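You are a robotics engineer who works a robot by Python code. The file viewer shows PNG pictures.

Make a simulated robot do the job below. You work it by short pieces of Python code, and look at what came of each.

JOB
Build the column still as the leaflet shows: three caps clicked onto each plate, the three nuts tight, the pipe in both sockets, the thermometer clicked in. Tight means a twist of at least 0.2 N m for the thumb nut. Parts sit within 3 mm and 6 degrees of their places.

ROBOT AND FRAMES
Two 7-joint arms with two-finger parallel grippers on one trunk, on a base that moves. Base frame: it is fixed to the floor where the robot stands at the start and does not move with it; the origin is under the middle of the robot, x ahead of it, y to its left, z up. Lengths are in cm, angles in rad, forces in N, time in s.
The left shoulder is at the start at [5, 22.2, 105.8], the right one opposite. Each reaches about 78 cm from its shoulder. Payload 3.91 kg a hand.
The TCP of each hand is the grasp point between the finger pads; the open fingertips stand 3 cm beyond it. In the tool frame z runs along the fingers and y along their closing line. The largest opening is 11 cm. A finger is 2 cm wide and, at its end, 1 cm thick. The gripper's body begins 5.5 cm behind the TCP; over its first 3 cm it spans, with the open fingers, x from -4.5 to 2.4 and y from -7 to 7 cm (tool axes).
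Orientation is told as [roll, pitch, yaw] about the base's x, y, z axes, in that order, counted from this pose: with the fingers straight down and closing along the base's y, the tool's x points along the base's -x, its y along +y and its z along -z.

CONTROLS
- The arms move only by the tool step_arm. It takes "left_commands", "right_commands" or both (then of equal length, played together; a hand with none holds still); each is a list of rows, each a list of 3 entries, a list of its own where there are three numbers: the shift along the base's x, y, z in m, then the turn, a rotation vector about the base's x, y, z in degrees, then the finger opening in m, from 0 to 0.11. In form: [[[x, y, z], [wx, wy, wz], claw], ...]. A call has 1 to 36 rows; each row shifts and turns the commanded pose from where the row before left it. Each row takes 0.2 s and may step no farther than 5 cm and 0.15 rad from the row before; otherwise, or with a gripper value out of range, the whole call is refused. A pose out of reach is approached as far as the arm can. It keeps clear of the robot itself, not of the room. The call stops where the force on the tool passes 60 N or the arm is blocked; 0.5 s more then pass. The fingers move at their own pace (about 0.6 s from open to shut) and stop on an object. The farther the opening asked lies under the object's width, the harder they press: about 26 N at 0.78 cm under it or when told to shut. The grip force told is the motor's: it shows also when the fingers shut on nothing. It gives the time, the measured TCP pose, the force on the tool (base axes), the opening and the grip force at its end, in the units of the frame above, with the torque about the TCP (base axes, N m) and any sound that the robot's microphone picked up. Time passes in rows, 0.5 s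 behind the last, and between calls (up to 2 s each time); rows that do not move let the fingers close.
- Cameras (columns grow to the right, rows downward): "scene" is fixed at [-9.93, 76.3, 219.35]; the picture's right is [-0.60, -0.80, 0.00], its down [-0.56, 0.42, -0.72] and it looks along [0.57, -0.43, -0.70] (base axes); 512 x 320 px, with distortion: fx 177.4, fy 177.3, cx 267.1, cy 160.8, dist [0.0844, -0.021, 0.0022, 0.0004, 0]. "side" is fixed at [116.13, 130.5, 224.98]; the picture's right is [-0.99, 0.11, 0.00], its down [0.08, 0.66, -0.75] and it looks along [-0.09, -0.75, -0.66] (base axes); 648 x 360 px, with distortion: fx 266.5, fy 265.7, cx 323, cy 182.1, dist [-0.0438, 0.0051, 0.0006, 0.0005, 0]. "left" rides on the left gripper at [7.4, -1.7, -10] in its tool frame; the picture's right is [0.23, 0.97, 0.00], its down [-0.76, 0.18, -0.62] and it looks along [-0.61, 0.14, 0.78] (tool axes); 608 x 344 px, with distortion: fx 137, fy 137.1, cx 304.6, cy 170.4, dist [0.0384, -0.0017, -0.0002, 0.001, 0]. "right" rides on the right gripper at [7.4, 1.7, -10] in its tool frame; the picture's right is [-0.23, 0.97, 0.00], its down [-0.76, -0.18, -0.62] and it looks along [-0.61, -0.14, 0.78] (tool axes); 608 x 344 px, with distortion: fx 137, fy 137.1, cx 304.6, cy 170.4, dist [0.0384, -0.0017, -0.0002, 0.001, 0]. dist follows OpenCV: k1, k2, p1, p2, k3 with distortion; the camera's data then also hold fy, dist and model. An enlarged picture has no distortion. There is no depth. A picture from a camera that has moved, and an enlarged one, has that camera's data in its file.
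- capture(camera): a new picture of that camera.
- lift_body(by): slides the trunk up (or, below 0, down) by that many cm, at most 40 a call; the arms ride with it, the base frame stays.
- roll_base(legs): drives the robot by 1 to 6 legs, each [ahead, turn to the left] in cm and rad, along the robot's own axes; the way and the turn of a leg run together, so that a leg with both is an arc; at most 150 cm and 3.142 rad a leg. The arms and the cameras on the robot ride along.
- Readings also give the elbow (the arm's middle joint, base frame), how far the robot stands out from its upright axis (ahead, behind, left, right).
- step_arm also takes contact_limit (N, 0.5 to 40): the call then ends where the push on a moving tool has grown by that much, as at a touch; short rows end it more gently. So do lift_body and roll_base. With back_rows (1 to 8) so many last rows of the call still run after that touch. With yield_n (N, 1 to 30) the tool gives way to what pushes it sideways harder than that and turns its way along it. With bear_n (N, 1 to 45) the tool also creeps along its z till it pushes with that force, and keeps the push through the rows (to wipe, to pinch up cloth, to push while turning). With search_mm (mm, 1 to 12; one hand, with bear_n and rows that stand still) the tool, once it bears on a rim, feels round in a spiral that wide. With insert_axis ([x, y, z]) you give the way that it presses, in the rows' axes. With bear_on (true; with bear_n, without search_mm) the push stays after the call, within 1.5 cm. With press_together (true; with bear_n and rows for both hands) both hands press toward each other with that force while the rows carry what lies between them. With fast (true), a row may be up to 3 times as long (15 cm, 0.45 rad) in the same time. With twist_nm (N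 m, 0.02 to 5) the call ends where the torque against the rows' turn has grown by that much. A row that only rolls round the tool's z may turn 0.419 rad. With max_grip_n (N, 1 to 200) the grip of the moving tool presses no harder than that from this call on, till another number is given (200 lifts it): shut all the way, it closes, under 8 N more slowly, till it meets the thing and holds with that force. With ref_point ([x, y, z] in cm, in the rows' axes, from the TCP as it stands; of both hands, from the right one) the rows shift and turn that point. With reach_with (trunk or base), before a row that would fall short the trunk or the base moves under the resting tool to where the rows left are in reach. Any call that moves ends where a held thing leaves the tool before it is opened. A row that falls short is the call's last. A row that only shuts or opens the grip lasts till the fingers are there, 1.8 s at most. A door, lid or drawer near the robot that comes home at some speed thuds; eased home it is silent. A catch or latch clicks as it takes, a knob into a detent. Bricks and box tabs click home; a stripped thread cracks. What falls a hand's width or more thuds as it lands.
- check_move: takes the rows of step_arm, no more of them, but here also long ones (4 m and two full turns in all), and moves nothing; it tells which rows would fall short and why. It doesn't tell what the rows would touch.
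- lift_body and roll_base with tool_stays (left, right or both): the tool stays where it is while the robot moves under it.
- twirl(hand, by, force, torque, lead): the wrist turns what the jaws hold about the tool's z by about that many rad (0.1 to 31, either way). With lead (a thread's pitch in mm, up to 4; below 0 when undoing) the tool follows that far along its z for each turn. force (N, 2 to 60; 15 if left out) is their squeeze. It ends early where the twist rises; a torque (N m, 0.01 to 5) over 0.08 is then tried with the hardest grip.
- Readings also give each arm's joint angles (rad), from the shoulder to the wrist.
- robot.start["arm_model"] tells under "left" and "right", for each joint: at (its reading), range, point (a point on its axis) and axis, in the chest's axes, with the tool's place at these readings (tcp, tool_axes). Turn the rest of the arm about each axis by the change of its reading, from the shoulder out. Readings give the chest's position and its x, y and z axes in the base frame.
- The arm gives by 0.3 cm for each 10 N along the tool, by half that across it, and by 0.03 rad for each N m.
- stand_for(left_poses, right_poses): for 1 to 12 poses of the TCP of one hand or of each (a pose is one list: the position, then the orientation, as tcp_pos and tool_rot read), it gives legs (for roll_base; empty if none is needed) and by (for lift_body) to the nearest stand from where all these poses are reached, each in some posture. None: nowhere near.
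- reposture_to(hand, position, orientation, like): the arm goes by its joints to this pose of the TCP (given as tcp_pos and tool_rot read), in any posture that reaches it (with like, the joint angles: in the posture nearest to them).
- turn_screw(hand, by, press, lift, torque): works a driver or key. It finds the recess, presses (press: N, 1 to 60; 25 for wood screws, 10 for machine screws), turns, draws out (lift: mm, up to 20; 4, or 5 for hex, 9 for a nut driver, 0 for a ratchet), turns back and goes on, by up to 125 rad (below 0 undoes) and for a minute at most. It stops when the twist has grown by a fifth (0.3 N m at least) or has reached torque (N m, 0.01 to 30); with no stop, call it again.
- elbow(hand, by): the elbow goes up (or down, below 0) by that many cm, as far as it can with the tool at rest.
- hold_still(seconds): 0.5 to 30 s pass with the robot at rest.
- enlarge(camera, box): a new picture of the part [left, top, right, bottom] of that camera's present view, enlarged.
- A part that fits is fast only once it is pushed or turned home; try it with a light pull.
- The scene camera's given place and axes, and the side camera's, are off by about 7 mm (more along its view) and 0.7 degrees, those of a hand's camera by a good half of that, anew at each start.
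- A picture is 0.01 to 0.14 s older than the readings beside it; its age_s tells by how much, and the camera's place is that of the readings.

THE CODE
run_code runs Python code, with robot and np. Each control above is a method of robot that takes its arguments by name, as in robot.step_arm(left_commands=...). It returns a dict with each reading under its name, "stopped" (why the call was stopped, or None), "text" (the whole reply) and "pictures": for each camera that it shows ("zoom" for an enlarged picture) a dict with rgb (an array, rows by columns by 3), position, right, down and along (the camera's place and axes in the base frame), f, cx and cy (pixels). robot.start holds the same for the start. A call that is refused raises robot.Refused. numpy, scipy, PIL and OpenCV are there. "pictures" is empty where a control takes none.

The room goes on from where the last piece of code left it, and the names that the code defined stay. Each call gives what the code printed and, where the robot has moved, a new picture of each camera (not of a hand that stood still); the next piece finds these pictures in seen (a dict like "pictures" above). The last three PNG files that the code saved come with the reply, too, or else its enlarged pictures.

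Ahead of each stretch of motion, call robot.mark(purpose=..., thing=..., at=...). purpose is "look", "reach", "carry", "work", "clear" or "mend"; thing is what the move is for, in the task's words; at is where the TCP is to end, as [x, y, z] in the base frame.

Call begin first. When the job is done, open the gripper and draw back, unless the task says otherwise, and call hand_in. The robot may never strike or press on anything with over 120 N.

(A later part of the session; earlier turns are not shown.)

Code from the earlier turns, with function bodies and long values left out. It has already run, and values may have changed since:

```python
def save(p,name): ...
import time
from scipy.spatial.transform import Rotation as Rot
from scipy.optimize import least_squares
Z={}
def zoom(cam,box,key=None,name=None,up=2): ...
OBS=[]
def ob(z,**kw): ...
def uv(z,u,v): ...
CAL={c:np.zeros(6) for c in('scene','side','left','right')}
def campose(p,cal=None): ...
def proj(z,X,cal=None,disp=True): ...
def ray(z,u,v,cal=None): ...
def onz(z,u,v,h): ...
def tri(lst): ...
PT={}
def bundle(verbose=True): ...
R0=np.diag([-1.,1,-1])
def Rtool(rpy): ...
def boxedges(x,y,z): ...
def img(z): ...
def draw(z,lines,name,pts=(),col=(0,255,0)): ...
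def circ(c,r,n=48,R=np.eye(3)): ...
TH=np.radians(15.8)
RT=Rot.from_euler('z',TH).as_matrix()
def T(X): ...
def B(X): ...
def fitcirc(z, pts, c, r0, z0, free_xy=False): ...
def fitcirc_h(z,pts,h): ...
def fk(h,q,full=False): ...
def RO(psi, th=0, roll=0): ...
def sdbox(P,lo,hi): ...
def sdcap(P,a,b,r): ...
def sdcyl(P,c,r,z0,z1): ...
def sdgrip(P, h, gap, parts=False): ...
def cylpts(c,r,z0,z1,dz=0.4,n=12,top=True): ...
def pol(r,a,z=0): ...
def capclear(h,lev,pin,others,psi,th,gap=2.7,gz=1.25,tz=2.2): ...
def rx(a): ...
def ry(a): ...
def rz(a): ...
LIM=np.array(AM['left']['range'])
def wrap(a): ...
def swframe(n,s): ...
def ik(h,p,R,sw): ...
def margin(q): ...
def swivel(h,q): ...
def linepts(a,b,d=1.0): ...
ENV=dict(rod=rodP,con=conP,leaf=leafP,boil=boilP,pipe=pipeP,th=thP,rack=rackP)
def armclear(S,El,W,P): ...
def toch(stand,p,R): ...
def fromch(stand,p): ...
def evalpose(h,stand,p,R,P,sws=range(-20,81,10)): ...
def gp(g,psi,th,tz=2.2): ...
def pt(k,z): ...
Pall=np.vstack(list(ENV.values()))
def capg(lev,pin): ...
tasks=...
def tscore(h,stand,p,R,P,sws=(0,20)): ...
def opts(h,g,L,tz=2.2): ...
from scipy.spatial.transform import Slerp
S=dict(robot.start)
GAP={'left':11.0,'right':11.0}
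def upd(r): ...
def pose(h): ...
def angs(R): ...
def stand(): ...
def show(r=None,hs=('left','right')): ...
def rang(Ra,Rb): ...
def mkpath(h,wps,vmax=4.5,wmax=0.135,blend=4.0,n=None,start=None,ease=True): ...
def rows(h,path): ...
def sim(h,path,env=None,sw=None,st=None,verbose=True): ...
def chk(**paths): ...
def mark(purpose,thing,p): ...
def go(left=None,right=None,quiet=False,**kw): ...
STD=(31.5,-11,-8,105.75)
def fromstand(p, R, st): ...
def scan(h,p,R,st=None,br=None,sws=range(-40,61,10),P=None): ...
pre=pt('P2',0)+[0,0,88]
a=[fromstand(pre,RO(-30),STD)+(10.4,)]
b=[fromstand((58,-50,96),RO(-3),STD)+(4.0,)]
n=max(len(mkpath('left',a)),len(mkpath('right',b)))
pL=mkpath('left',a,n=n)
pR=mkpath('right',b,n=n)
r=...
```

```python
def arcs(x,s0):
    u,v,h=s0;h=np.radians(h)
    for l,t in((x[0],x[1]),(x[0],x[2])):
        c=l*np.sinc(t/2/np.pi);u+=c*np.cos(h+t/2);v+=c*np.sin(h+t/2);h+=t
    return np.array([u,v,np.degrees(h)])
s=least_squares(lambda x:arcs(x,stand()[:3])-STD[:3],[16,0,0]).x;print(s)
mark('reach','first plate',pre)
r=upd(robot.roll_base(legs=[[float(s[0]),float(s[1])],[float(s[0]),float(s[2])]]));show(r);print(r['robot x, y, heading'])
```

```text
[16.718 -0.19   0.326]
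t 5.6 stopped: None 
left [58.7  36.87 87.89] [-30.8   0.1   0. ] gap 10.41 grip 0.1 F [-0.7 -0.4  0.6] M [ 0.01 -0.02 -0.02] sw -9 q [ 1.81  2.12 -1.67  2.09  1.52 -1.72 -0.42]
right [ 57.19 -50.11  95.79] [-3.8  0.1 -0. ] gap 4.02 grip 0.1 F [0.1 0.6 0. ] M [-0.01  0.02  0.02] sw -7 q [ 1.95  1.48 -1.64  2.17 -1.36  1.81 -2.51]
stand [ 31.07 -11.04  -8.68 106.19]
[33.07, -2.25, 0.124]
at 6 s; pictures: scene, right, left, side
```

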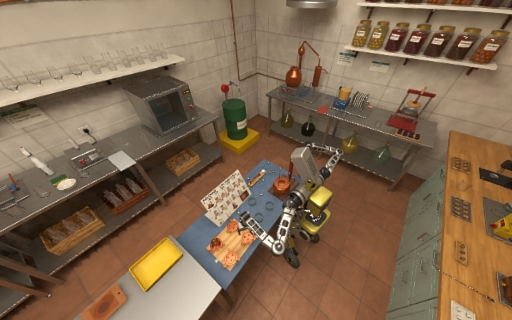

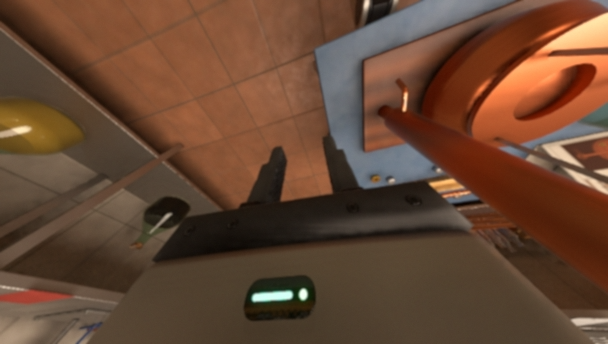

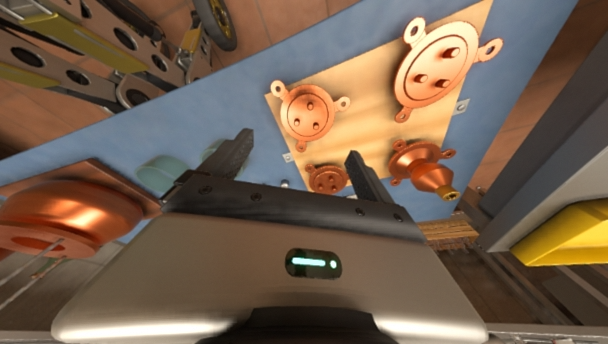

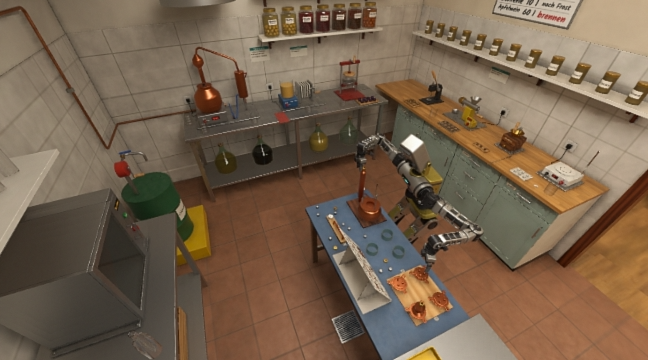

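```python
for k in PT: PT[k]=T(PT[k])
def pt(k,z): x=PT[k].copy();x[2]=z;return x
def campose(p,cal=None):
    c=(CAL if cal is None else cal)[p['cam']]
    if 'Rn' not in p:
        R=RT.T@np.array([p['right'],p['down'],p['along']]).T
        U,_,Vt=np.linalg.svd(R);p['Rn']=U@Vt;p['on']=T(p['position'])
    R=p['Rn'];o=p['on']
    e=(DP if cal is None else cal).get(p.get('pid'))
    if e is not None:   # noise of that pose's reading, about the TCP
        Re=Rot.from_rotvec(e[3:]).as_matrix();R=Re@R;o=p['tcp']+Re@(o-p['tcp'])+e[:3]
    return o+R@c[:3], R@Rot.from_rotvec(c[3:]).as_matrix()
DP={}
INTR=dict(scene=(177.4,177.3,267.1,160.8,[0.0844,-0.021,0.0022,0.0004,0],512,320),side=(266.5,265.7,323,182.1,[-0.0438,0.0051,0.0006,0.0005,0],648,360),
 left=(137,137.1,304.6,170.4,[0.0384,-0.0017,-0.0002,0.001,0],608,344),right=(137,137.1,304.6,170.4,[0.0384,-0.0017,-0.0002,0.001,0],608,344))
HC=dict(left=((7.4,-1.7,-10),[[0.23,0.97,0],[-0.76,0.18,-0.62],[-0.61,0.14,0.78]]),right=((7.4,1.7,-10),[[-0.23,0.97,0],[-0.76,-0.18,-0.62],[-0.61,-0.14,0.78]]))
def rawproj(cam,X,ps=None):
    if cam in HC:
        p,R=ps or pose(cam);o=p+R@HC[cam][0];Rc=R@np.array(HC[cam][1]).T
    else: o,Rc=campose(Z['s1' if cam=='scene' else 'd1'])
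    q=(np.atleast_2d(X)-o)@Rc;fx,fy,cx,cy,d,W,H=INTR[cam]
    x=q[:,:2]/q[:,2:];r2=(x**2).sum(1,keepdims=True);x=x*(1+d[0]*r2+d[1]*r2**2)
    return x*[fx,fy]+[cx,cy]
def look(cam,X,half,key,name=None):
    X=np.atleast_2d(X);D=np.vstack([np.eye(3),-np.eye(3)])*half
    q=rawproj(cam,(X[:,None]+D).reshape(-1,3));W,H=INTR[cam][5:]
    lo=np.maximum(q.min(0),0);hi=np.minimum(q.max(0),[W,H])
    p=zoom(cam,[lo[0],lo[1],np.ceil(hi[0]),np.ceil(hi[1])],key,name,2.5 if cam=='scene' else 2)
    if cam in HC: p['tcp'],p['Rt']=pose(cam);p['pid']=(cam,S['time_s'])
    return p
for k,p in Z.items():
    if p['cam'] in HC: h=p['cam'];p['tcp']=T(robot.start[h+'_tcp_pos']);p['Rt']=RT.T@Rtool(robot.start[h+'_tool_rot']);p['pid']=(h,0.0)
look('left',PT['P2'],6,'l10','a.png');look('left',PT['P3'],6,'l11','b.png');look('left',[PT['P1'],PT['H'],PT['Ht']],5,'l12','c.png')
for z,ks in(('l10',['P2'+x for x in 'abcpqr']),('l11',['P3'+x for x in 'abcpqr']),('l12',['P1'+x for x in 'bcpqr']+['Ha','Hb','Hc','Ht'])):
    print(z,Z[z]['f'],{k:proj(z,PT[k]).round().tolist() for k in ks})
```

```text
l10 654.1 {'P2a': [542.0, 676.0], 'P2b': [320.0, 119.0], 'P2c': [947.0, 264.0], 'P2p': [496.0, 443.0], 'P2q': [683.0, 484.0], 'P2r': [626.0, 291.0]}
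l11 445.8 {'P3a': [422.0, 662.0], 'P3b': [476.0, 136.0], 'P3c': [929.0, 273.0], 'P3p': [543.0, 430.0], 'P3q': [679.0, 467.0], 'P3r': [725.0, 277.0]}
l12 471.3 {'P1b': [26.0, 206.0], 'P1c': [330.0, 254.0], 'P1p': [101.0, 340.0], 'P1q': [193.0, 352.0], 'P1r': [176.0, 287.0], 'Ha': [612.0, 303.0], 'Hb': [637.0, 49.0], 'Hc': [955.0, 111.0], 'Ht': [968.0, 394.0]}
at 6 s; pictures: a.png, b.png, c.png
```

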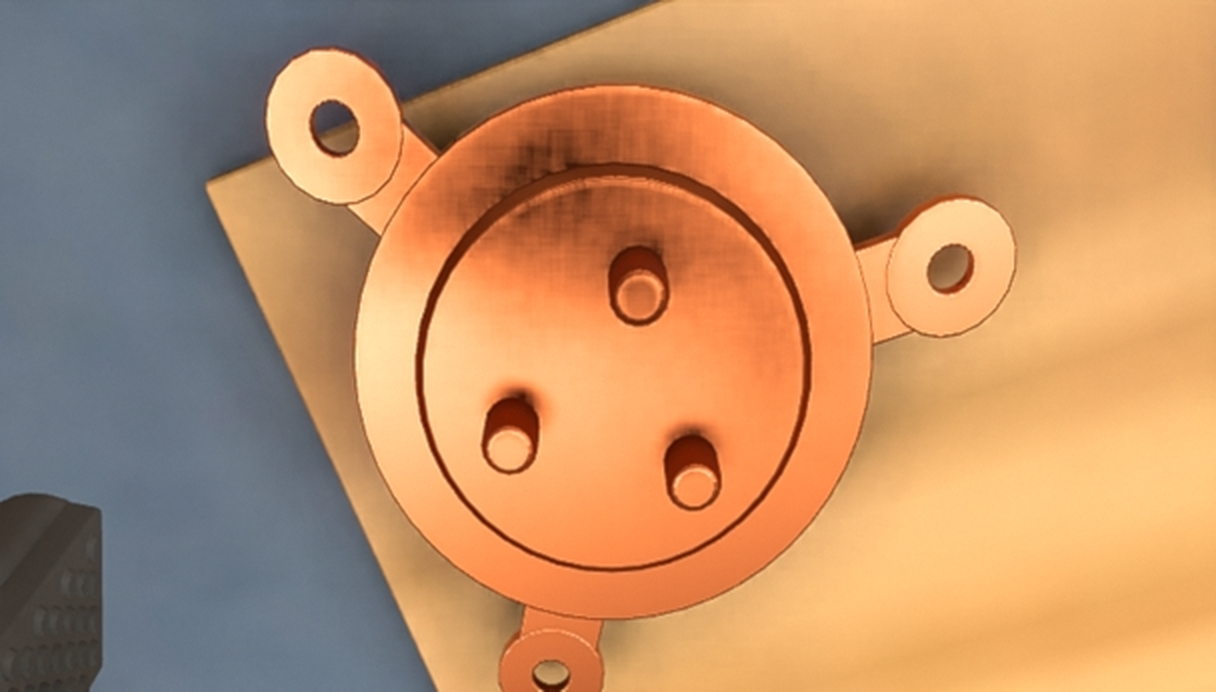

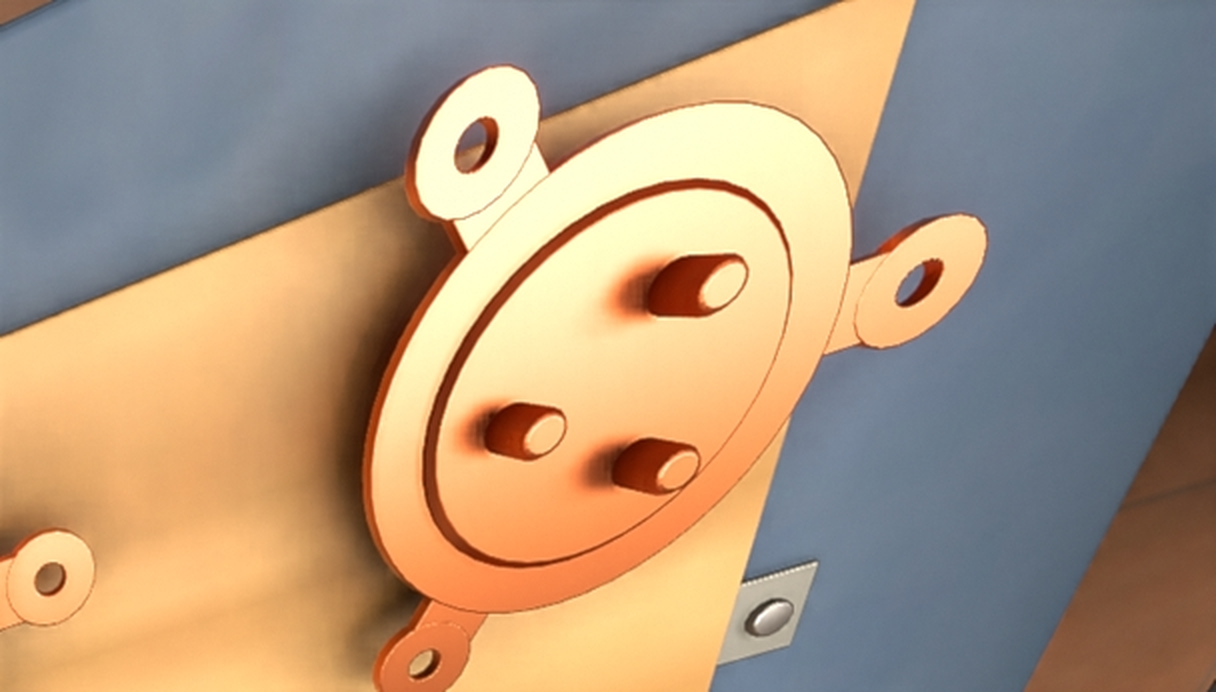

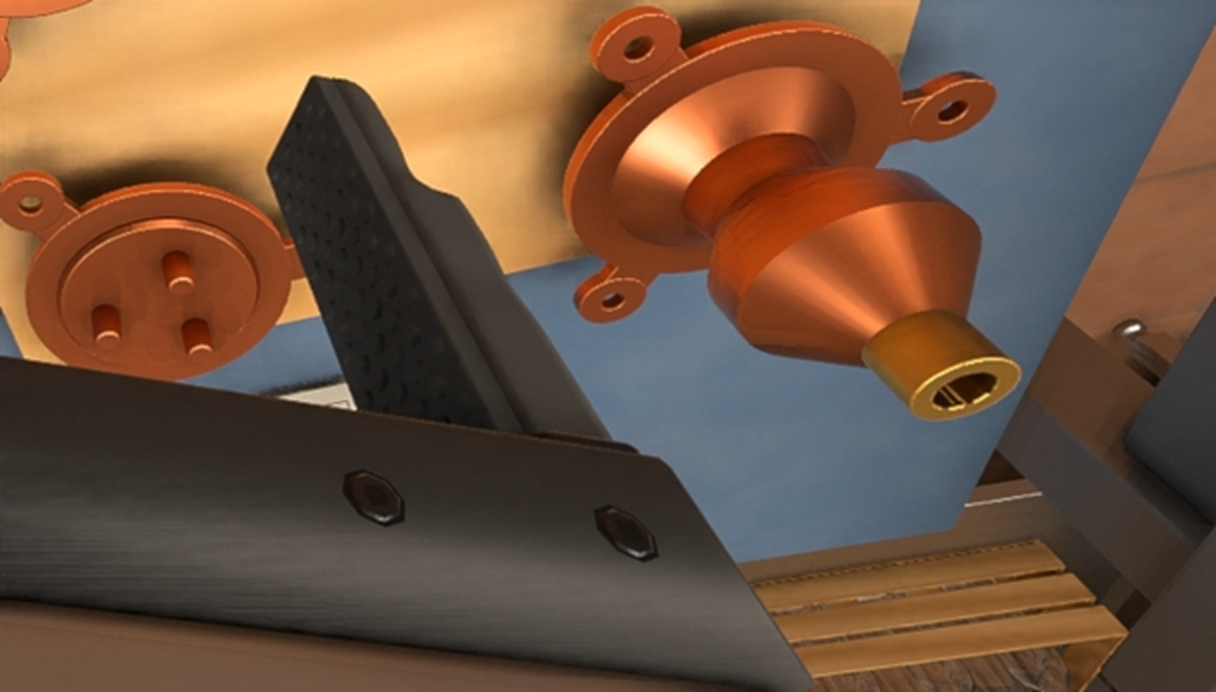

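```python
ob('l10',P2a=(551,674),P2b=(334,127),P2c=(950,267),P2p=(510,448),P2q=(695,486),P2r=(640,297),w2=(208,186))
ob('l11',P3a=(424,663),P3b=(476,145),P3c=(919,283),P3p=(544,436),P3q=(678,470),P3r=(722,285),P2c=(50,577),scr2=(772,617))
ob('l12',P1b=(31,203),P1p=(108,339),P1q=(200,350),P1r=(181,285),Ha=(612,300),Hb=(638,48),Hc=(953,111),Ht=(965,389))
ob('l4',P2b=(454,129),P2c=(844,348),P2a=(290,583),P2r=(653,332),P2p=(465,414),P2q=(588,478),P3a=(1189,541))
ob('l6',Hb=(547,186),Hc=(783,307),Ha=(383,441),Ht=(818,579),P1c=(136,329))
GROUPS=[['c%d'%i for i in range(1,10)],[p+x for p in('P1','P2','P3') for x in 'abc'],[p+x for p in('P1','P2','P3') for x in 'pqr'],['Ha','Hb','Hc'],['rA','rB','rC'],['rAb','rBb','rCb'],['n1','n2','n3'],['g1','g2','g3']]
VERT=[('rA','rAb'),('rB','rBb'),('rC','rCb')]
from scipy.sparse import lil_matrix
def bundle(verbose=True,only=None):
    names=[n for n in dict.fromkeys(o[0] for o in OBS) if len(set((Z[o[1]]['cam'],tuple(np.round(Z[o[1]]['position'],0))) for o in OBS if o[0]==n))>1]
    X0=np.array([tri([o[1:] for o in OBS if o[0]==n]) for n in names])
    cams=list(CAL); obs=[o for o in OBS if o[0] in names]; idx={n:i for i,n in enumerate(names)}
    pids=list(dict.fromkeys(Z[o[1]]['pid'] for o in obs if 'pid' in Z[o[1]])); K=cams+pids; nk=6*len(K)
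    byz={}
    for o in obs: byz.setdefault(o[1],[]).append(o)
    byz={z:([idx[o[0]] for o in l],np.array([o[2:] for o in l])) for z,l in byz.items()}
    def res(x):
        cal={c:x[6*i:6*i+6] for i,c in enumerate(K)}; X=x[nk:].reshape(-1,3); r=[]
        for z,(I,U) in byz.items(): r.append(((proj(z,X[I],cal)-U)/1.2).ravel())
        for c in K:
            s=(0.5,0.008) if c in('scene','side') else (0.25,0.005) if c in cams else (0.05,0.001)
            r.append(cal[c][:3]/s[0]); r.append(cal[c][3:]/s[1])
        for g in GROUPS:
            I=[idx[n] for n in g if n in idx]
            if len(I)>1: r.append((X[I,2]-X[I,2].mean())/0.03)
        for a,b in VERT:
            if a in idx and b in idx: r.append((X[idx[a],:2]-X[idx[b],:2])/0.03)
        return np.concatenate(r)
    s=least_squares(res,np.r_[np.concatenate([CAL[c] if c in CAL else DP.get(c,np.zeros(6)) for c in K]),X0.ravel()],loss='soft_l1',f_scale=2.5,x_scale='jac',max_nfev=40)
    for i,c in enumerate(K): (CAL if c in cams else DP)[c]=s.x[6*i:6*i+6]
    for n,X in zip(names,s.x[nk:].reshape(-1,3)): PT[n]=X
    for k in('P1','P2','P3','H'): PT[k]=np.mean([PT[k+x] for x in 'abc'],0)
    cov=np.linalg.inv(s.jac.T@s.jac);sd=np.sqrt(np.diag(cov))
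    if verbose:
        for i,c in enumerate(K): print(c,s.x[6*i:6*i+3],np.degrees(s.x[6*i+3:6*i+6]),'sd',sd[6*i:6*i+3].round(2),np.degrees(sd[6*i+3:6*i+6]).round(2))
        for n in names:
            e=[(o[1],round(float(np.linalg.norm(proj(o[1],PT[n])-o[2:])),1)) for o in obs if o[0]==n]
            if (only and n in only) or max(x[1] for x in e)>3: print(n,PT[n].round(2),sd[nk+3*idx[n]:nk+3*idx[n]+3].round(2),e)
bundle(only=['P2a','P2b','P2c','P2p','rA','rB','rC','rBb','cond','c1','c9'])
look('right',[PT['rAb'],PT['rBb'],PT['rCb']],2,'r10','a.png');look('right',[PT['n1'],PT['c3'],PT['c1'],PT['b1']],2,'r11','b.png');look('left',[PT['rAb'],PT['rBb'],PT['rCb'],PT['rB']],2,'l13','c.png')
for z,ks in(('r10',['rAb','rBb','rCb']),('r11',['n1','c3','c1','b1']),('l13',['rAb','rBb','rCb','rB','rA','rC'])):
    print(z,Z[z]['f'],{k:proj(z,PT[k]).round().tolist() for k in ks})
```

```text
scene [-0.257 -0.012 -1.034] [ 0.001  0.585 -0.479] sd [0.32 0.26 0.31] [0.08 0.11 0.11]
side [ 0.285  0.106 -0.232] [ 0.461 -0.268  0.105] sd [0.34 0.3  0.32] [0.08 0.11 0.1 ]
left [-0.122  0.127 -0.171] [-0.116 -0.261  0.322] sd [0.18 0.2  0.19] [0.1 0.1 0.1]
right [-0.073 -0.052  0.581] [-0.136 -0.179 -0.005] sd [0.18 0.2  0.24] [0.21 0.15 0.12]
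('left', 0.0) [ 0.007  0.007 -0.045] [0.005 0.045 0.022] sd [0.05 0.05 0.05] [0.05 0.05 0.05]
('right', 0.0) [ 0.006 -0.007 -0.015] [-0.007 -0.003 -0.004] sd [0.05 0.05 0.05] [0.06 0.06 0.06]
('left', 5.6) [-0.01  -0.01   0.056] [-0.017 -0.046 -0.037] sd [0.05 0.05 0.05] [0.05 0.05 0.05]
rA [ 68.89 -22.83  99.97] [0.19 0.18 0.21] [('s1', 1.2), ('d1', 0.9)]
rB [ 63.81 -13.7   99.98] [0.18 0.16 0.21] [('s1', 0.7), ('d1', 0.6)]
rC [ 58.46 -22.6   99.97] [0.19 0.17 0.21] [('s1', 0.1), ('d1', 0.9)]
rBb [ 63.81 -13.69  84.4 ] [0.18 0.16 0.22] [('s1', 0.8), ('d1', 1.6), ('r1', 0.8)]
cond [ 63.52 -34.72 107.78] [0.2  0.2  0.23] [('s1', 0.1), ('d1', 0.1)]
c1 [ 96.9  -42.69  73.53] [0.21 0.23 0.23] [('s1', 0.3), ('d1', 0.5), ('d3', 0.7)]
c9 [73.92 26.01 73.53] [0.18 0.17 0.22] [('d4', 1.0), ('s0', 0.1), ('s2', 0.8), ('d2', 0.9), ('l1', 0.9), ('l2', 1.9), ('r0', 0.8)]
P2a [64.08 34.02 74.26] [0.18 0.18 0.22] [('s2', 1.0), ('d2', 1.4), ('l1', 0.8), ('l2', 0.7), ('l10', 1.0), ('l4', 0.6)]
P2b [53.67 33.97 74.27] [0.18 0.18 0.22] [('s2', 0.8), ('d2', 0.9), ('l1', 0.6), ('l10', 0.5), ('l4', 0.6)]
P2c [58.8  43.   74.27] [0.18 0.18 0.22] [('s2', 1.4), ('d2', 0.6), ('l1', 0.7), ('l10', 0.8), ('l11', 0.9), ('l4', 1.0)]
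P2p [58.87 35.11 75.81] [0.18 0.18 0.22] [('s2', 1.0), ('d2', 0.8), ('l1', 3.4), ('l10', 0.3), ('l4', 1.4)]
P2r [57.22 37.94 75.82] [0.18 0.18 0.22] [('s2', 1.2), ('d2', 1.2), ('l1', 4.2), ('l10', 0.9), ('l4', 2.4)]
w2 [53.99 30.97 72.07] [0.18 0.18 0.23] [('s2', 1.1), ('d2', 3.4), ('l1', 0.5), ('l2', 2.2), ('l10', 1.0)]
Traceback (most recent call last):
  File "code21", line 41, in <module>
    look('right',[PT['rAb'],PT['rBb'],PT['rCb']],2,'r10','a.png');look('right',[PT['n1'],PT['c3'],PT['c1'],PT['b1']],2,'r11','b.png');look('left',[PT['rAb'],PT['rBb'],PT['rCb'],PT['rB']],2,'l13','c.png')
                  ~~^^^^^^^
KeyError: 'rAb'
at 6 s; pictures: none, as the robot has not moved
```

```python
PT['rAb']=pt('rA',84.4)
look('right',[PT['rAb'],PT['rBb'],PT['rCb']],2,'r10','a.png');look('right',[PT['n1'],PT['c3'],PT['c1'],PT['b1']],2,'r11','b.png')
def tl(h,x): p,R=pose(h);return p+np.array(x,float)@R.T
look('left',tl('left',[[0,5.2,2.5],[0,-5.2,2.5]]),1.6,'l13','c.png')
for z,ks in(('r10',['rAb','rBb','rCb']),('r11',['n1','c3','c1','b1'])):
    print(z,Z[z]['f'],{k:proj(z,PT[k]).round().tolist() for k in ks})
print(proj('l13',tl('left',[[a,b,3] for b in(-5.205,5.205) for a in(-1,1)])).round())
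```

```text
r10 435.8 {'rAb': [488.0, 614.0], 'rBb': [1132.0, 283.0], 'rCb': [767.0, 131.0]}
r11 722.5 {'n1': [644.0, 347.0], 'c3': [803.0, 370.0], 'c1': [443.0, 639.0], 'b1': [517.0, 61.0]}
[[ 187.  298.]
 [ 190.  128.]
 [1055.  465.]
 [1128.  325.]]
at 6 s; pictures: a.png, b.png, c.png
```

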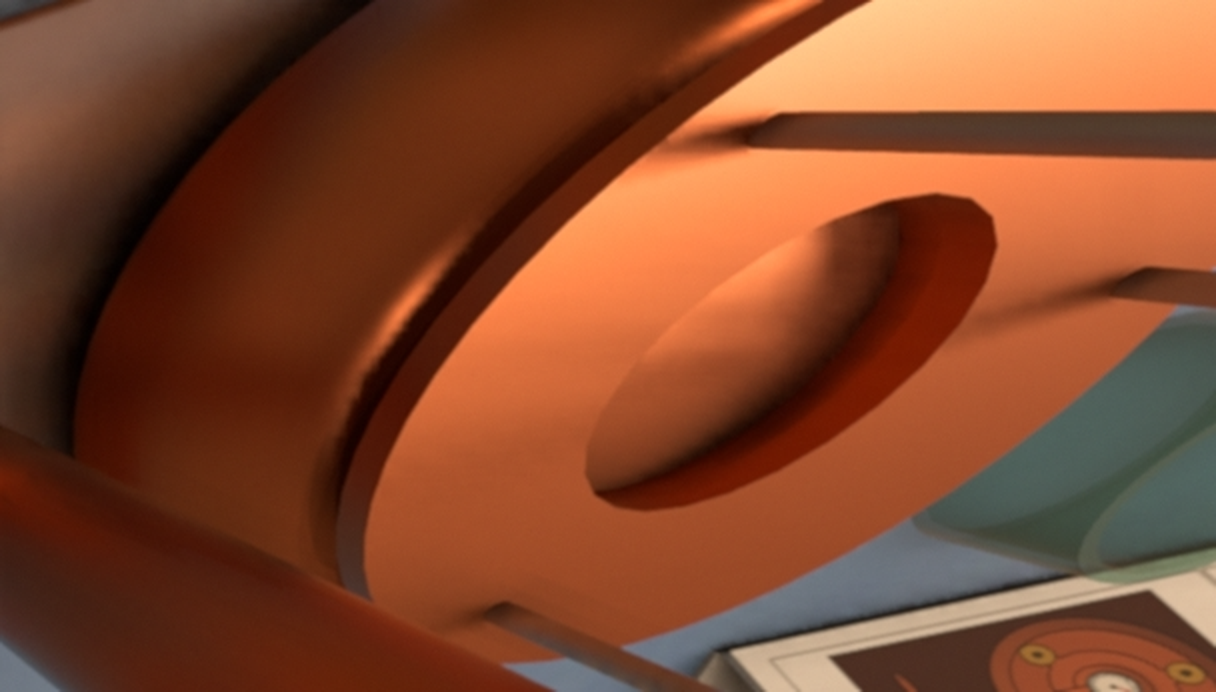

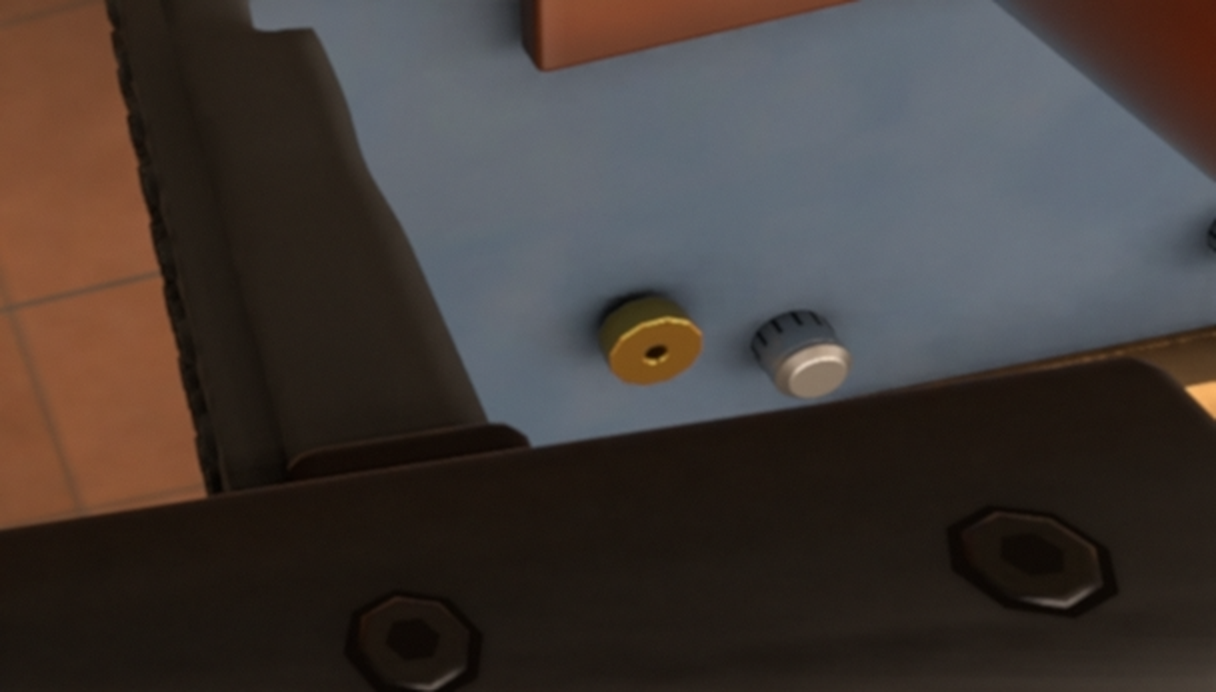

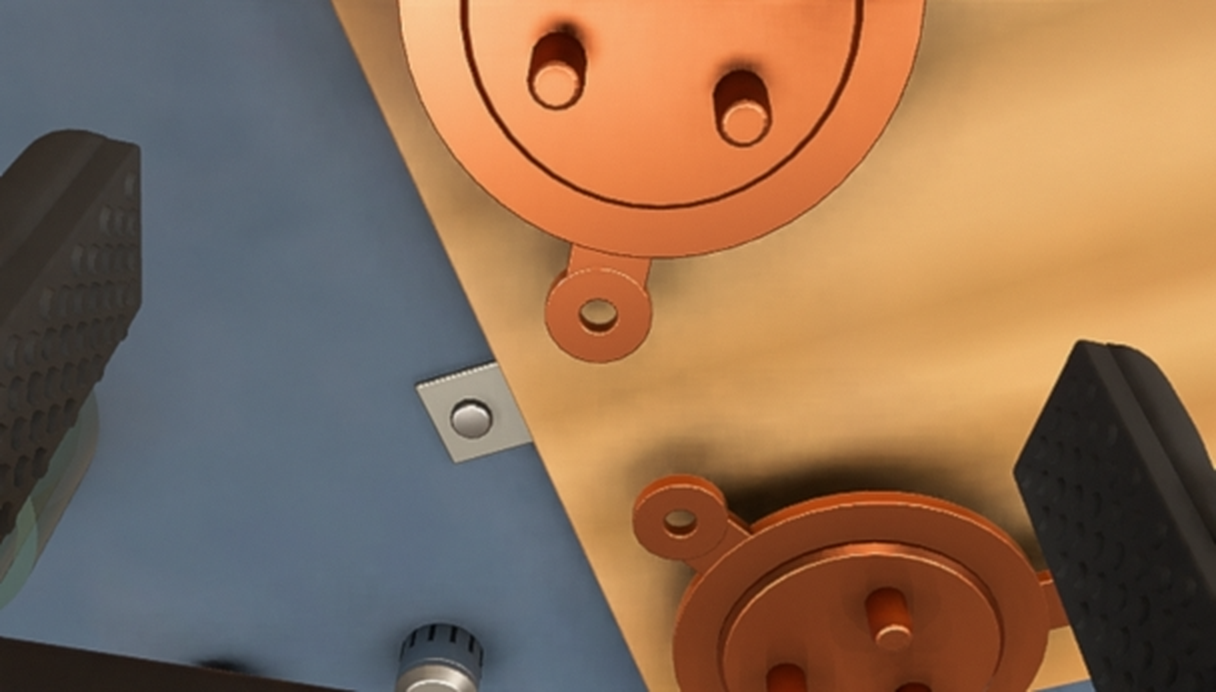

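```python
look('right',tl('right',[[0,2,2.5],[0,-2,2.5]]),1.6,'r12','a.png')
print(proj('r12',tl('right',[[a,b,3] for b in(-2.01,2.01) for a in(-1,1)])).round())
look('side',tl('left',[0,0,-3]),9,'d10','b.png');look('scene',tl('left',[0,0,-3]),9,'s10','c.png')
for z in('d10','s10'): print(z,proj(z,tl('left',[[a,b,3] for b in(-5.205,5.205) for a in(-1,1)])).round())
```

```text
[[320. 507.]
 [217. 223.]
 [973. 379.]
 [924.  71.]]
d10 [[519. 288.]
 [611. 300.]
 [583. 705.]
 [679. 718.]]
s10 [[881. 399.]
 [914. 493.]
 [360. 597.]
 [389. 694.]]
at 6 s; pictures: a.png, b.png, c.png
```

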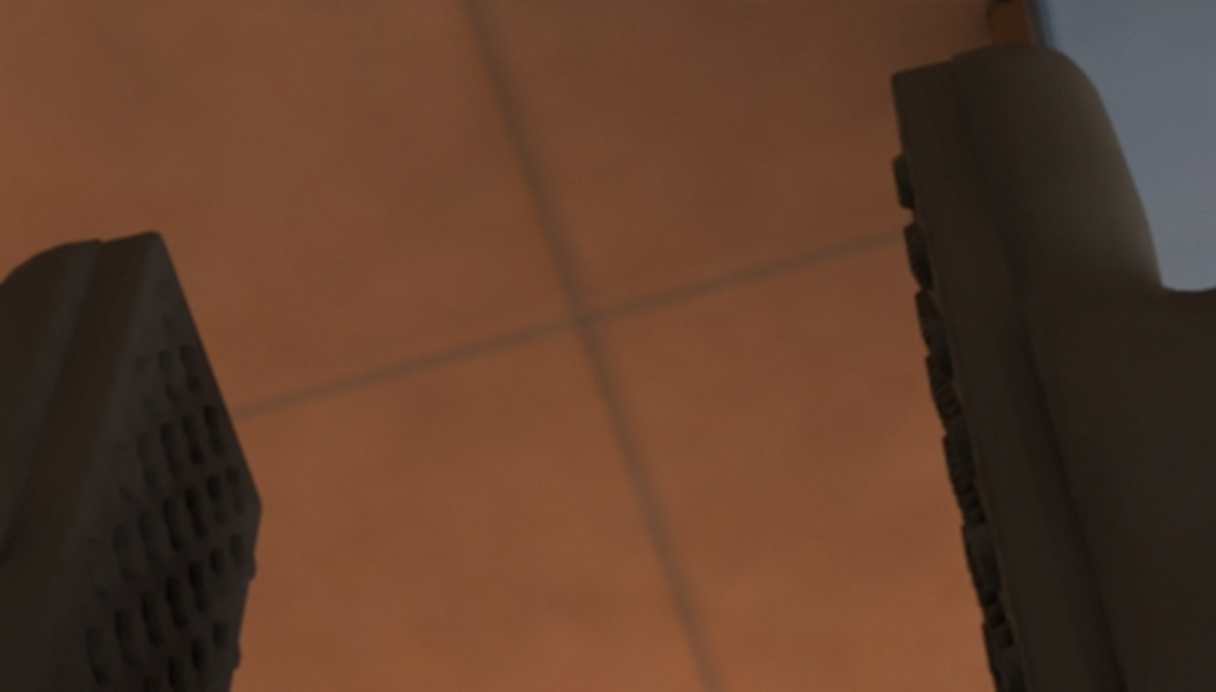

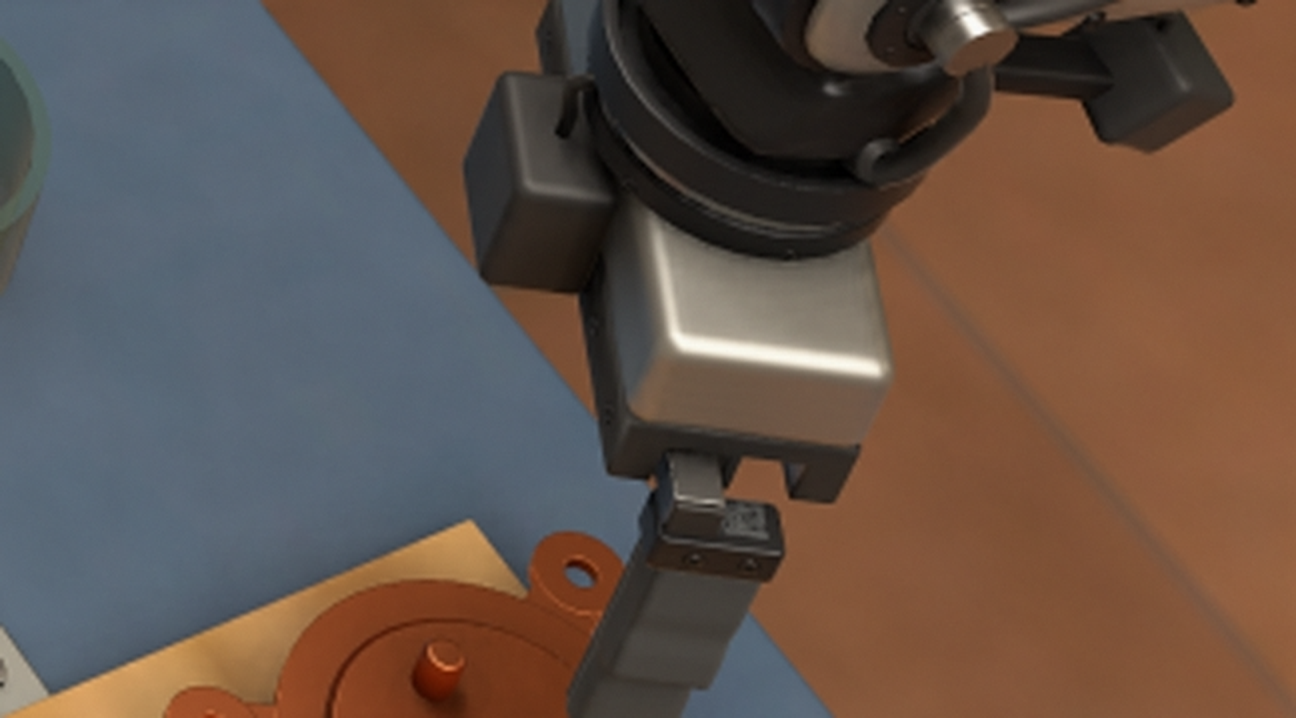

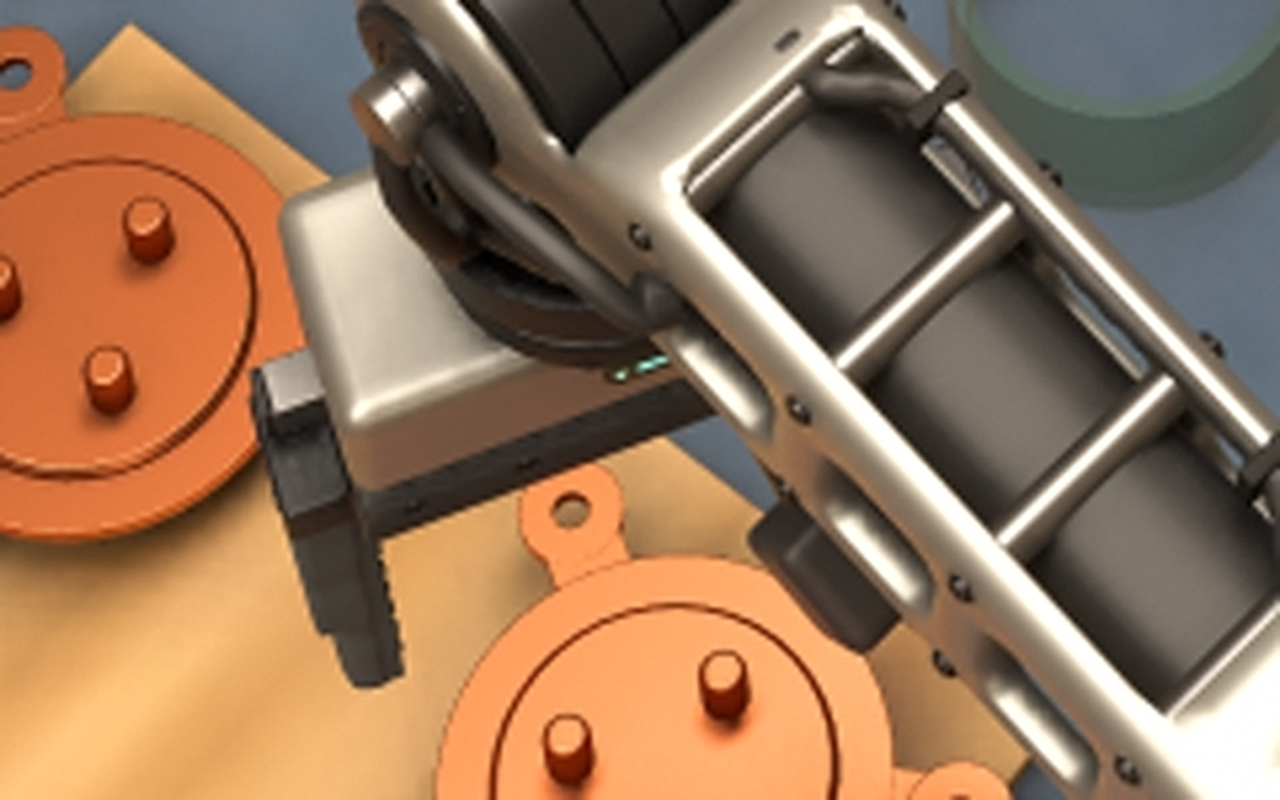

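```python
ob('r10',rAb=(503,614),rBb=(1132,283),rCb=(768,131));ob('r11',n1=(656,352),c3=(817,376),b1=(543,66))
ob('l13',scr1=(470,420),P1b=(680,520),P1r=(895,635),P2a=(598,314))
OBS[:]=[o for o in OBS if not(o[1] in('l1','l4') and o[0] in('P2p','P2r','P2q'))]
TOBS=[]  # zoom, hand, pose id, tcp, R, kind, sx, sy, gap, u, v, sigma
def tob(z,h,kind,sx,sy,u,v,sg=3,start=False):
    if start: p,R,g,pid=T(robot.start[h+'_tcp_pos']),RT.T@Rtool(robot.start[h+'_tool_rot']),robot.start[h+'_finger_gap'],(h,0.0)
    else: (p,R),g,pid=pose(h),S[h+'_finger_gap'],(h,S['time_s'])
    TOBS.append((z,h,pid,p,R,kind,sx,sy,g,u,v,sg))
for sx,sy,u,v in[(-1,-1,141,303),(1,-1,140,146),(-1,1,1014,470),(1,1,1080,341)]: tob('l13','left','f',sx,sy,u,v,2.5)
for sx,sy,u,v in[(-1,-1,260,510),(1,-1,160,235),(1,1,893,77)]: tob('r12','right','f',sx,sy,u,v,3.5)
tob('l5','left','f',1,1,788,6,4,True);tob('l5','left','f',-1,1,694,191,4,True)
tob('s10','left','f',1,1,402,678,5);tob('d10','left','b',-1,1,610,476,3);tob('d10','left','b',1,1,836,503,3)
tob('s3','right','b',1,1,525,625,3,True);tob('s3','right','b',-1,1,418,545,3,True);tob('d5','right','b',1,1,540,573,3,True);tob('d5','right','b',-1,1,432,583,3,True)
GP0=np.array([0.97,0.03,2.97,2.3,5.2,-5.45]);GPS=np.array([.08,.06,.05,.1,.2,.1]);GP=GP0.copy()
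def bundle(verbose=True,only=None):
    names=[n for n in dict.fromkeys(o[0] for o in OBS) if len(set((Z[o[1]]['cam'],tuple(np.round(Z[o[1]]['position'],0))) for o in OBS if o[0]==n))>1]
    X0=np.array([tri([o[1:] for o in OBS if o[0]==n]) for n in names])
    cams=list(CAL); obs=[o for o in OBS if o[0] in names]; idx={n:i for i,n in enumerate(names)}
    pids=list(dict.fromkeys([Z[o[1]]['pid'] for o in obs if 'pid' in Z[o[1]]]+[t[2] for t in TOBS])); K=cams+pids; nk=6*len(K)+6
    byz={}
    for o in obs: byz.setdefault(o[1],[]).append(o)
    byz={z:([idx[o[0]] for o in l],np.array([o[2:] for o in l])) for z,l in byz.items()}
    def tres(cal,g):
        r=[]
        for z,h,pid,p,R,kind,sx,sy,gap,u,v,sg in TOBS:
            x=np.array([sx*g[0],sy*(gap/2+g[1]),g[2]] if kind=='f' else [sx*g[3],sy*g[4],g[5]]);e=cal[pid]
            y=R@x;r.append((proj(z,p+e[:3]+y+np.cross(e[3:],y),cal)-(u,v))/sg)
        return np.concatenate(r)
    def res(x):
        cal={c:x[6*i:6*i+6] for i,c in enumerate(K)}; X=x[nk:].reshape(-1,3); g=x[nk-6:nk]; r=[tres(cal,g),(g-GP0)/GPS]
        for z,(I,U) in byz.items(): r.append(((proj(z,X[I],cal)-U)/1.2).ravel())
        for c in K:
            s=(0.7,0.01) if c in('scene','side') else (0.35,0.006) if c in cams else (0.05,0.001)
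            r.append(cal[c][:3]/s[0]); r.append(cal[c][3:]/s[1])
        for g in GROUPS:
            I=[idx[n] for n in g if n in idx]
            if len(I)>1: r.append((X[I,2]-X[I,2].mean())/0.03)
        for a,b in VERT:
            if a in idx and b in idx: r.append((X[idx[a],:2]-X[idx[b],:2])/0.03)
        return np.concatenate(r)
    s=least_squares(res,np.r_[np.concatenate([CAL[c] if c in CAL else DP.get(c,np.zeros(6)) for c in K]),GP,X0.ravel()],loss='soft_l1',f_scale=2.5,x_scale='jac',max_nfev=25)
    for i,c in enumerate(K): (CAL if c in cams else DP)[c]=s.x[6*i:6*i+6]
    GP[:]=s.x[nk-6:nk]
    for n,X in zip(names,s.x[nk:].reshape(-1,3)): PT[n]=X
    for k in('P1','P2','P3','H'): PT[k]=np.mean([PT[k+x] for x in 'abc'],0)
    cov=np.linalg.inv(s.jac.T@s.jac);sd=np.sqrt(np.diag(cov))
    if verbose:
        for i,c in enumerate(K):
            if c in cams or i>=len(K)-4: print(c,s.x[6*i:6*i+3],np.degrees(s.x[6*i+3:6*i+6]),'sd',sd[6*i:6*i+3].round(2),np.degrees(sd[6*i+3:6*i+6]).round(2))
        print('GP',GP,'tool res',np.abs(tres({**CAL,**DP},GP)).reshape(-1,2).max(1).round(1))
        for n in names:
            e=[(o[1],round(float(np.linalg.norm(proj(o[1],PT[n])-o[2:])),1)) for o in obs if o[0]==n]
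            if (only and n in only) or max(x[1] for x in e)>3.5: print(n,PT[n].round(2),sd[nk+3*idx[n]:nk+3*idx[n]+3].round(2),e)
t0=time.time();bundle(only=['P2a','P2b','P2c','P2p','rA','rB','rC','rBb','cond','c1','c9','w2','t2']);print(time.time()-t0)
```

```text
scene [-0.164 -0.248 -1.402] [-0.134  0.451 -0.43 ] sd [0.25 0.2  0.15] [0.07 0.09 0.06]
side [-0.03   0.115 -0.564] [ 0.381 -0.126  0.026] sd [0.29 0.26 0.18] [0.07 0.09 0.06]
left [ 0.389  0.103 -0.449] [-0.195 -0.306  0.406] sd [0.03 0.04 0.06] [0.09 0.09 0.07]
right [0.124 0.011 0.636] [0.156 0.057 0.062] sd [0.03 0.04 0.11] [0.1  0.1  0.07]
('left', 0.0) [ 0.034  0.036 -0.059] [-0.014  0.043  0.023] sd [0.04 0.04 0.05] [0.05 0.05 0.04]
('right', 0.0) [ 0.021 -0.004 -0.   ] [-0.    -0.036  0.007] sd [0.04 0.04 0.04] [0.05 0.05 0.05]
('left', 5.6) [-0.023 -0.017  0.052] [-0.022 -0.043  0.   ] sd [0.04 0.04 0.05] [0.05 0.05 0.04]
('right', 5.6) [-0.032 -0.019 -0.001] [-0.009  0.041 -0.006] sd [0.05 0.05 0.04] [0.05 0.06 0.05]
GP [ 0.953  0.073  2.97   2.263  5.463 -5.424] tool res [0.6 1.4 0.8 1.7 0.7 0.2 0.3 4.2 4.  0.5 0.5 0.4 0.6 1.3 0.5 0.3]
rA [ 68.92 -22.25 100.1 ] [0.07 0.06 0.1 ] [('s1', 1.2), ('d1', 2.0)]
rB [ 63.84 -13.28 100.09] [0.06 0.06 0.1 ] [('s1', 0.6), ('d1', 0.2)]
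rC [ 58.48 -22.19 100.08] [0.06 0.06 0.1 ] [('s1', 0.5), ('d1', 1.1)]
rBb [ 63.83 -13.27  84.43] [0.06 0.05 0.09] [('s1', 0.9), ('d1', 2.8), ('r1', 1.1), ('r10', 0.3)]
cond [ 63.55 -34.27 107.85] [0.08 0.13 0.14] [('s1', 0.0), ('d1', 0.0)]
c1 [ 96.91 -42.03  73.7 ] [0.11 0.11 0.1 ] [('s1', 0.4), ('d1', 0.6), ('d3', 0.7)]
t2 [ 49.5  -45.79  71.76] [0.1  0.12 0.16] [('s1', 1.7), ('d1', 0.2), ('r1', 0.9)]
c9 [73.95 26.53 73.7 ] [0.07 0.06 0.09] [('d4', 0.8), ('s0', 0.1), ('s2', 0.8), ('d2', 0.8), ('l1', 1.0), ('l2', 1.8), ('r0', 0.9)]
P2a [64.07 34.54 74.45] [0.06 0.05 0.09] [('s2', 1.4), ('d2', 1.2), ('l1', 0.7), ('l2', 0.7), ('l10', 0.5), ('l4', 0.6), ('l13', 0.5)]
P2b [53.65 34.49 74.46] [0.05 0.05 0.09] [('s2', 0.3), ('d2', 0.8), ('l1', 0.7), ('l10', 0.7), ('l4', 0.5)]
P2c [58.79 43.53 74.46] [0.06 0.05 0.09] [('s2', 1.4), ('d2', 0.7), ('l1', 0.8), ('l10', 0.9), ('l11', 0.8), ('l4', 0.8)]
P2p [58.87 35.63 76.  ] [0.06 0.05 0.09] [('s2', 0.9), ('d2', 0.9), ('l10', 0.1)]
w2 [53.97 31.5  72.26] [0.06 0.05 0.1 ] [('s2', 1.4), ('d2', 3.3), ('l1', 0.8), ('l2', 2.6), ('l10', 1.2)]
9.685882806777954
at 6 s; pictures: none, as the robot has not moved
```

```python
def sdgrip(P,h,gap,parts=False):  # P in tool frame
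    s=-1 if h=='left' else 1; g=gap/2
    Q=P.copy();Q[...,1]=np.abs(Q[...,1])
    D=dict(tip=sdbox(Q,(-1,g,0.5),(1,g+1.0,3)),fing=sdbox(Q,(-1.3,g,-5.5),(1.3,g+1.5,0.5)),body=sdbox(P,(-2.35,-5.5,-10.3),(2.35,5.5,-5.4)),side=sdbox(P,(-4.5,-2.0,-10),(-2,2.0,-6)),
      wr=sdcyl(P,(0,0),3.6,-17,-10.3),w2=np.linalg.norm(P-np.array([0,0,-19.]),axis=-1)-5.0,cam=np.linalg.norm(P-np.array([7.9,1.8*s,-11]),axis=-1)-2.0,arm=sdcap(P,(3,.7*s,-13.3),(7.5,1.7*s,-11.7),1.0))
    return D if parts else np.min(list(D.values()),0)
def yaw3(c,L,a0=(-30,210,90)):
    return np.mean([np.degrees(wrap(np.arctan2(*(l-c)[1::-1])-np.radians(a))) for l,a in zip(L,a0)])
def plategrasp(k,depth=0.65,off=0.4):
    c=PT[k];y=yaw3(c,[PT[k+x] for x in 'abc']);R=RO(-30+y);return c-off*R[:,0]+[0,0,3-depth],R
p,R=plategrasp('P2');print(p,angs(R))
mark('reach','first plate',p)
r=go(left=mkpath('left',[(p+[0,0,4],R),(p,R)],vmax=3))
look('left',PT['P2'],6.5,'l14','a.png')
print({k:proj('l14',PT[k]).round().tolist() for k in['P2'+x for x in 'abcpqr']})
```

```text
[59.185 37.321 76.809] [-29.676  -0.      0.   ]
t 7.2 stopped: None {"left joints allow a turn about the tool's z of": [2.618, -3.491]}
left [59.06 37.26 76.87] [-29.9  -0.   -0.2] gap 10.41 grip 0.0 F [-0.3 -0.   0. ] M [-0.    0.02 -0.02] sw 5 q [ 1.79  2.08 -2.06  2.    1.35 -1.35 -0.41]
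stand [ 31.06 -11.12  -8.66 106.35]
{'P2a': [509.0, 616.0], 'P2b': [270.0, 157.0], 'P2c': [902.0, 298.0], 'P2p': [460.0, 467.0], 'P2q': [642.0, 501.0], 'P2r': [589.0, 339.0]}
at 7 s; pictures: scene, left, side, a.png
```

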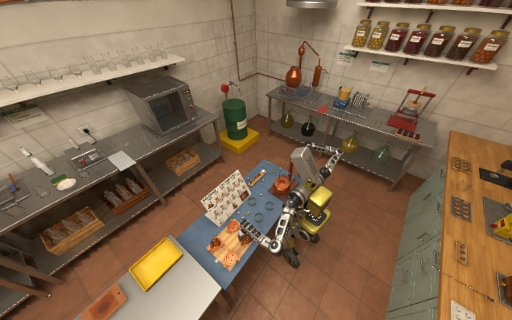

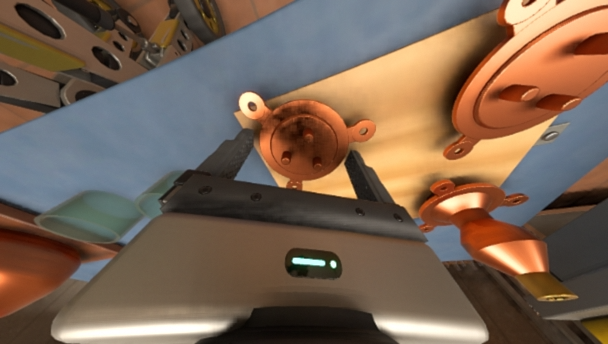

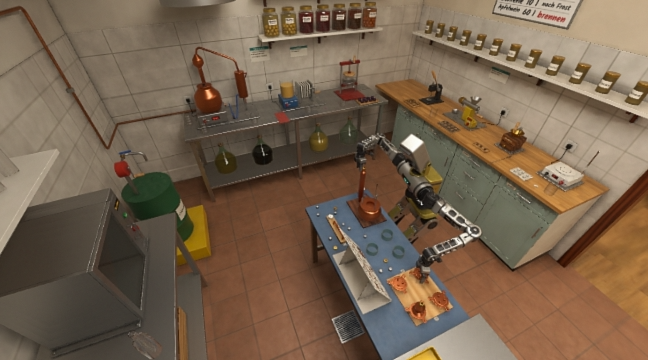

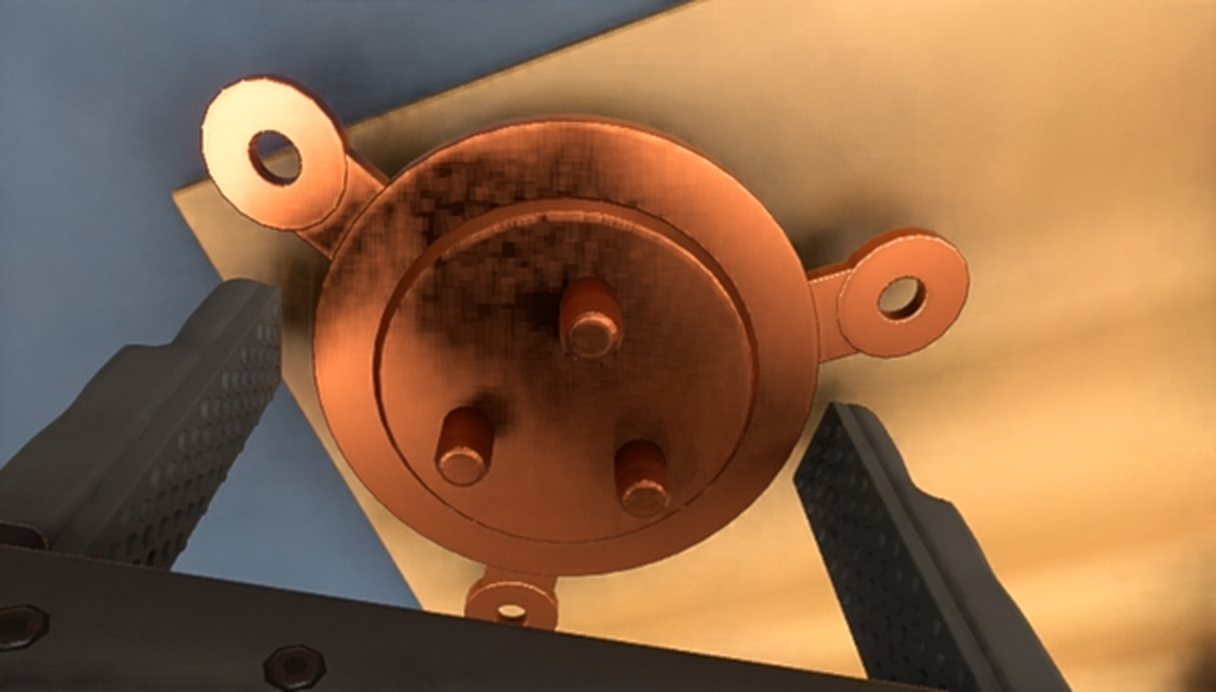

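```python
ob('l14',P2a=(512,611),P2b=(275,157),P2c=(902,298),P2p=(461,462),P2q=(645,497),P2r=(592,336),w2=(174,193))
MOD=dict(a=pol(6,-30),b=pol(6,210),c=pol(6,90),p=pol(1.91,-90,1.55),q=pol(1.91,30,1.55),r=pol(1.91,150,1.55))
def pnp(z,pts,c0,y0=0,mod=None,tilt=None):
    mod=mod or MOD
    def f(x): return x[:3],Rot.from_rotvec(x[3:]).as_matrix()
    def res(x):
        c,R=f(x);r=[proj(z,c+R@mod[k])-np.array(v) for k,v in pts.items()]
        if tilt: r.append(x[3:5]/np.radians(tilt))
        return np.concatenate(r)
    s=least_squares(res,np.r_[c0,0,0,np.radians(y0)]);c,R=f(s.x)
    print('pnp',c.round(2),'rot',np.degrees(s.x[3:]).round(2),'res',np.abs(s.fun).max().round(1));return c,R
def intool(z,c,R): p=Z[z];return (c-p['tcp'])@p['Rt'],p['Rt'].T@R
c,Rp=pnp('l14',dict(a=(512,611),b=(275,157),c=(902,298),p=(461,462),q=(645,497),r=(592,336)),PT['P2'])
print(intool('l14',c,Rp)[0])
```

```text
pnp [58.86 37.56 74.35] rot [0.32 0.47 0.29] res 1.8
[0.321 0.174 2.519]
at 7 s; pictures: none, as the robot has not moved
```

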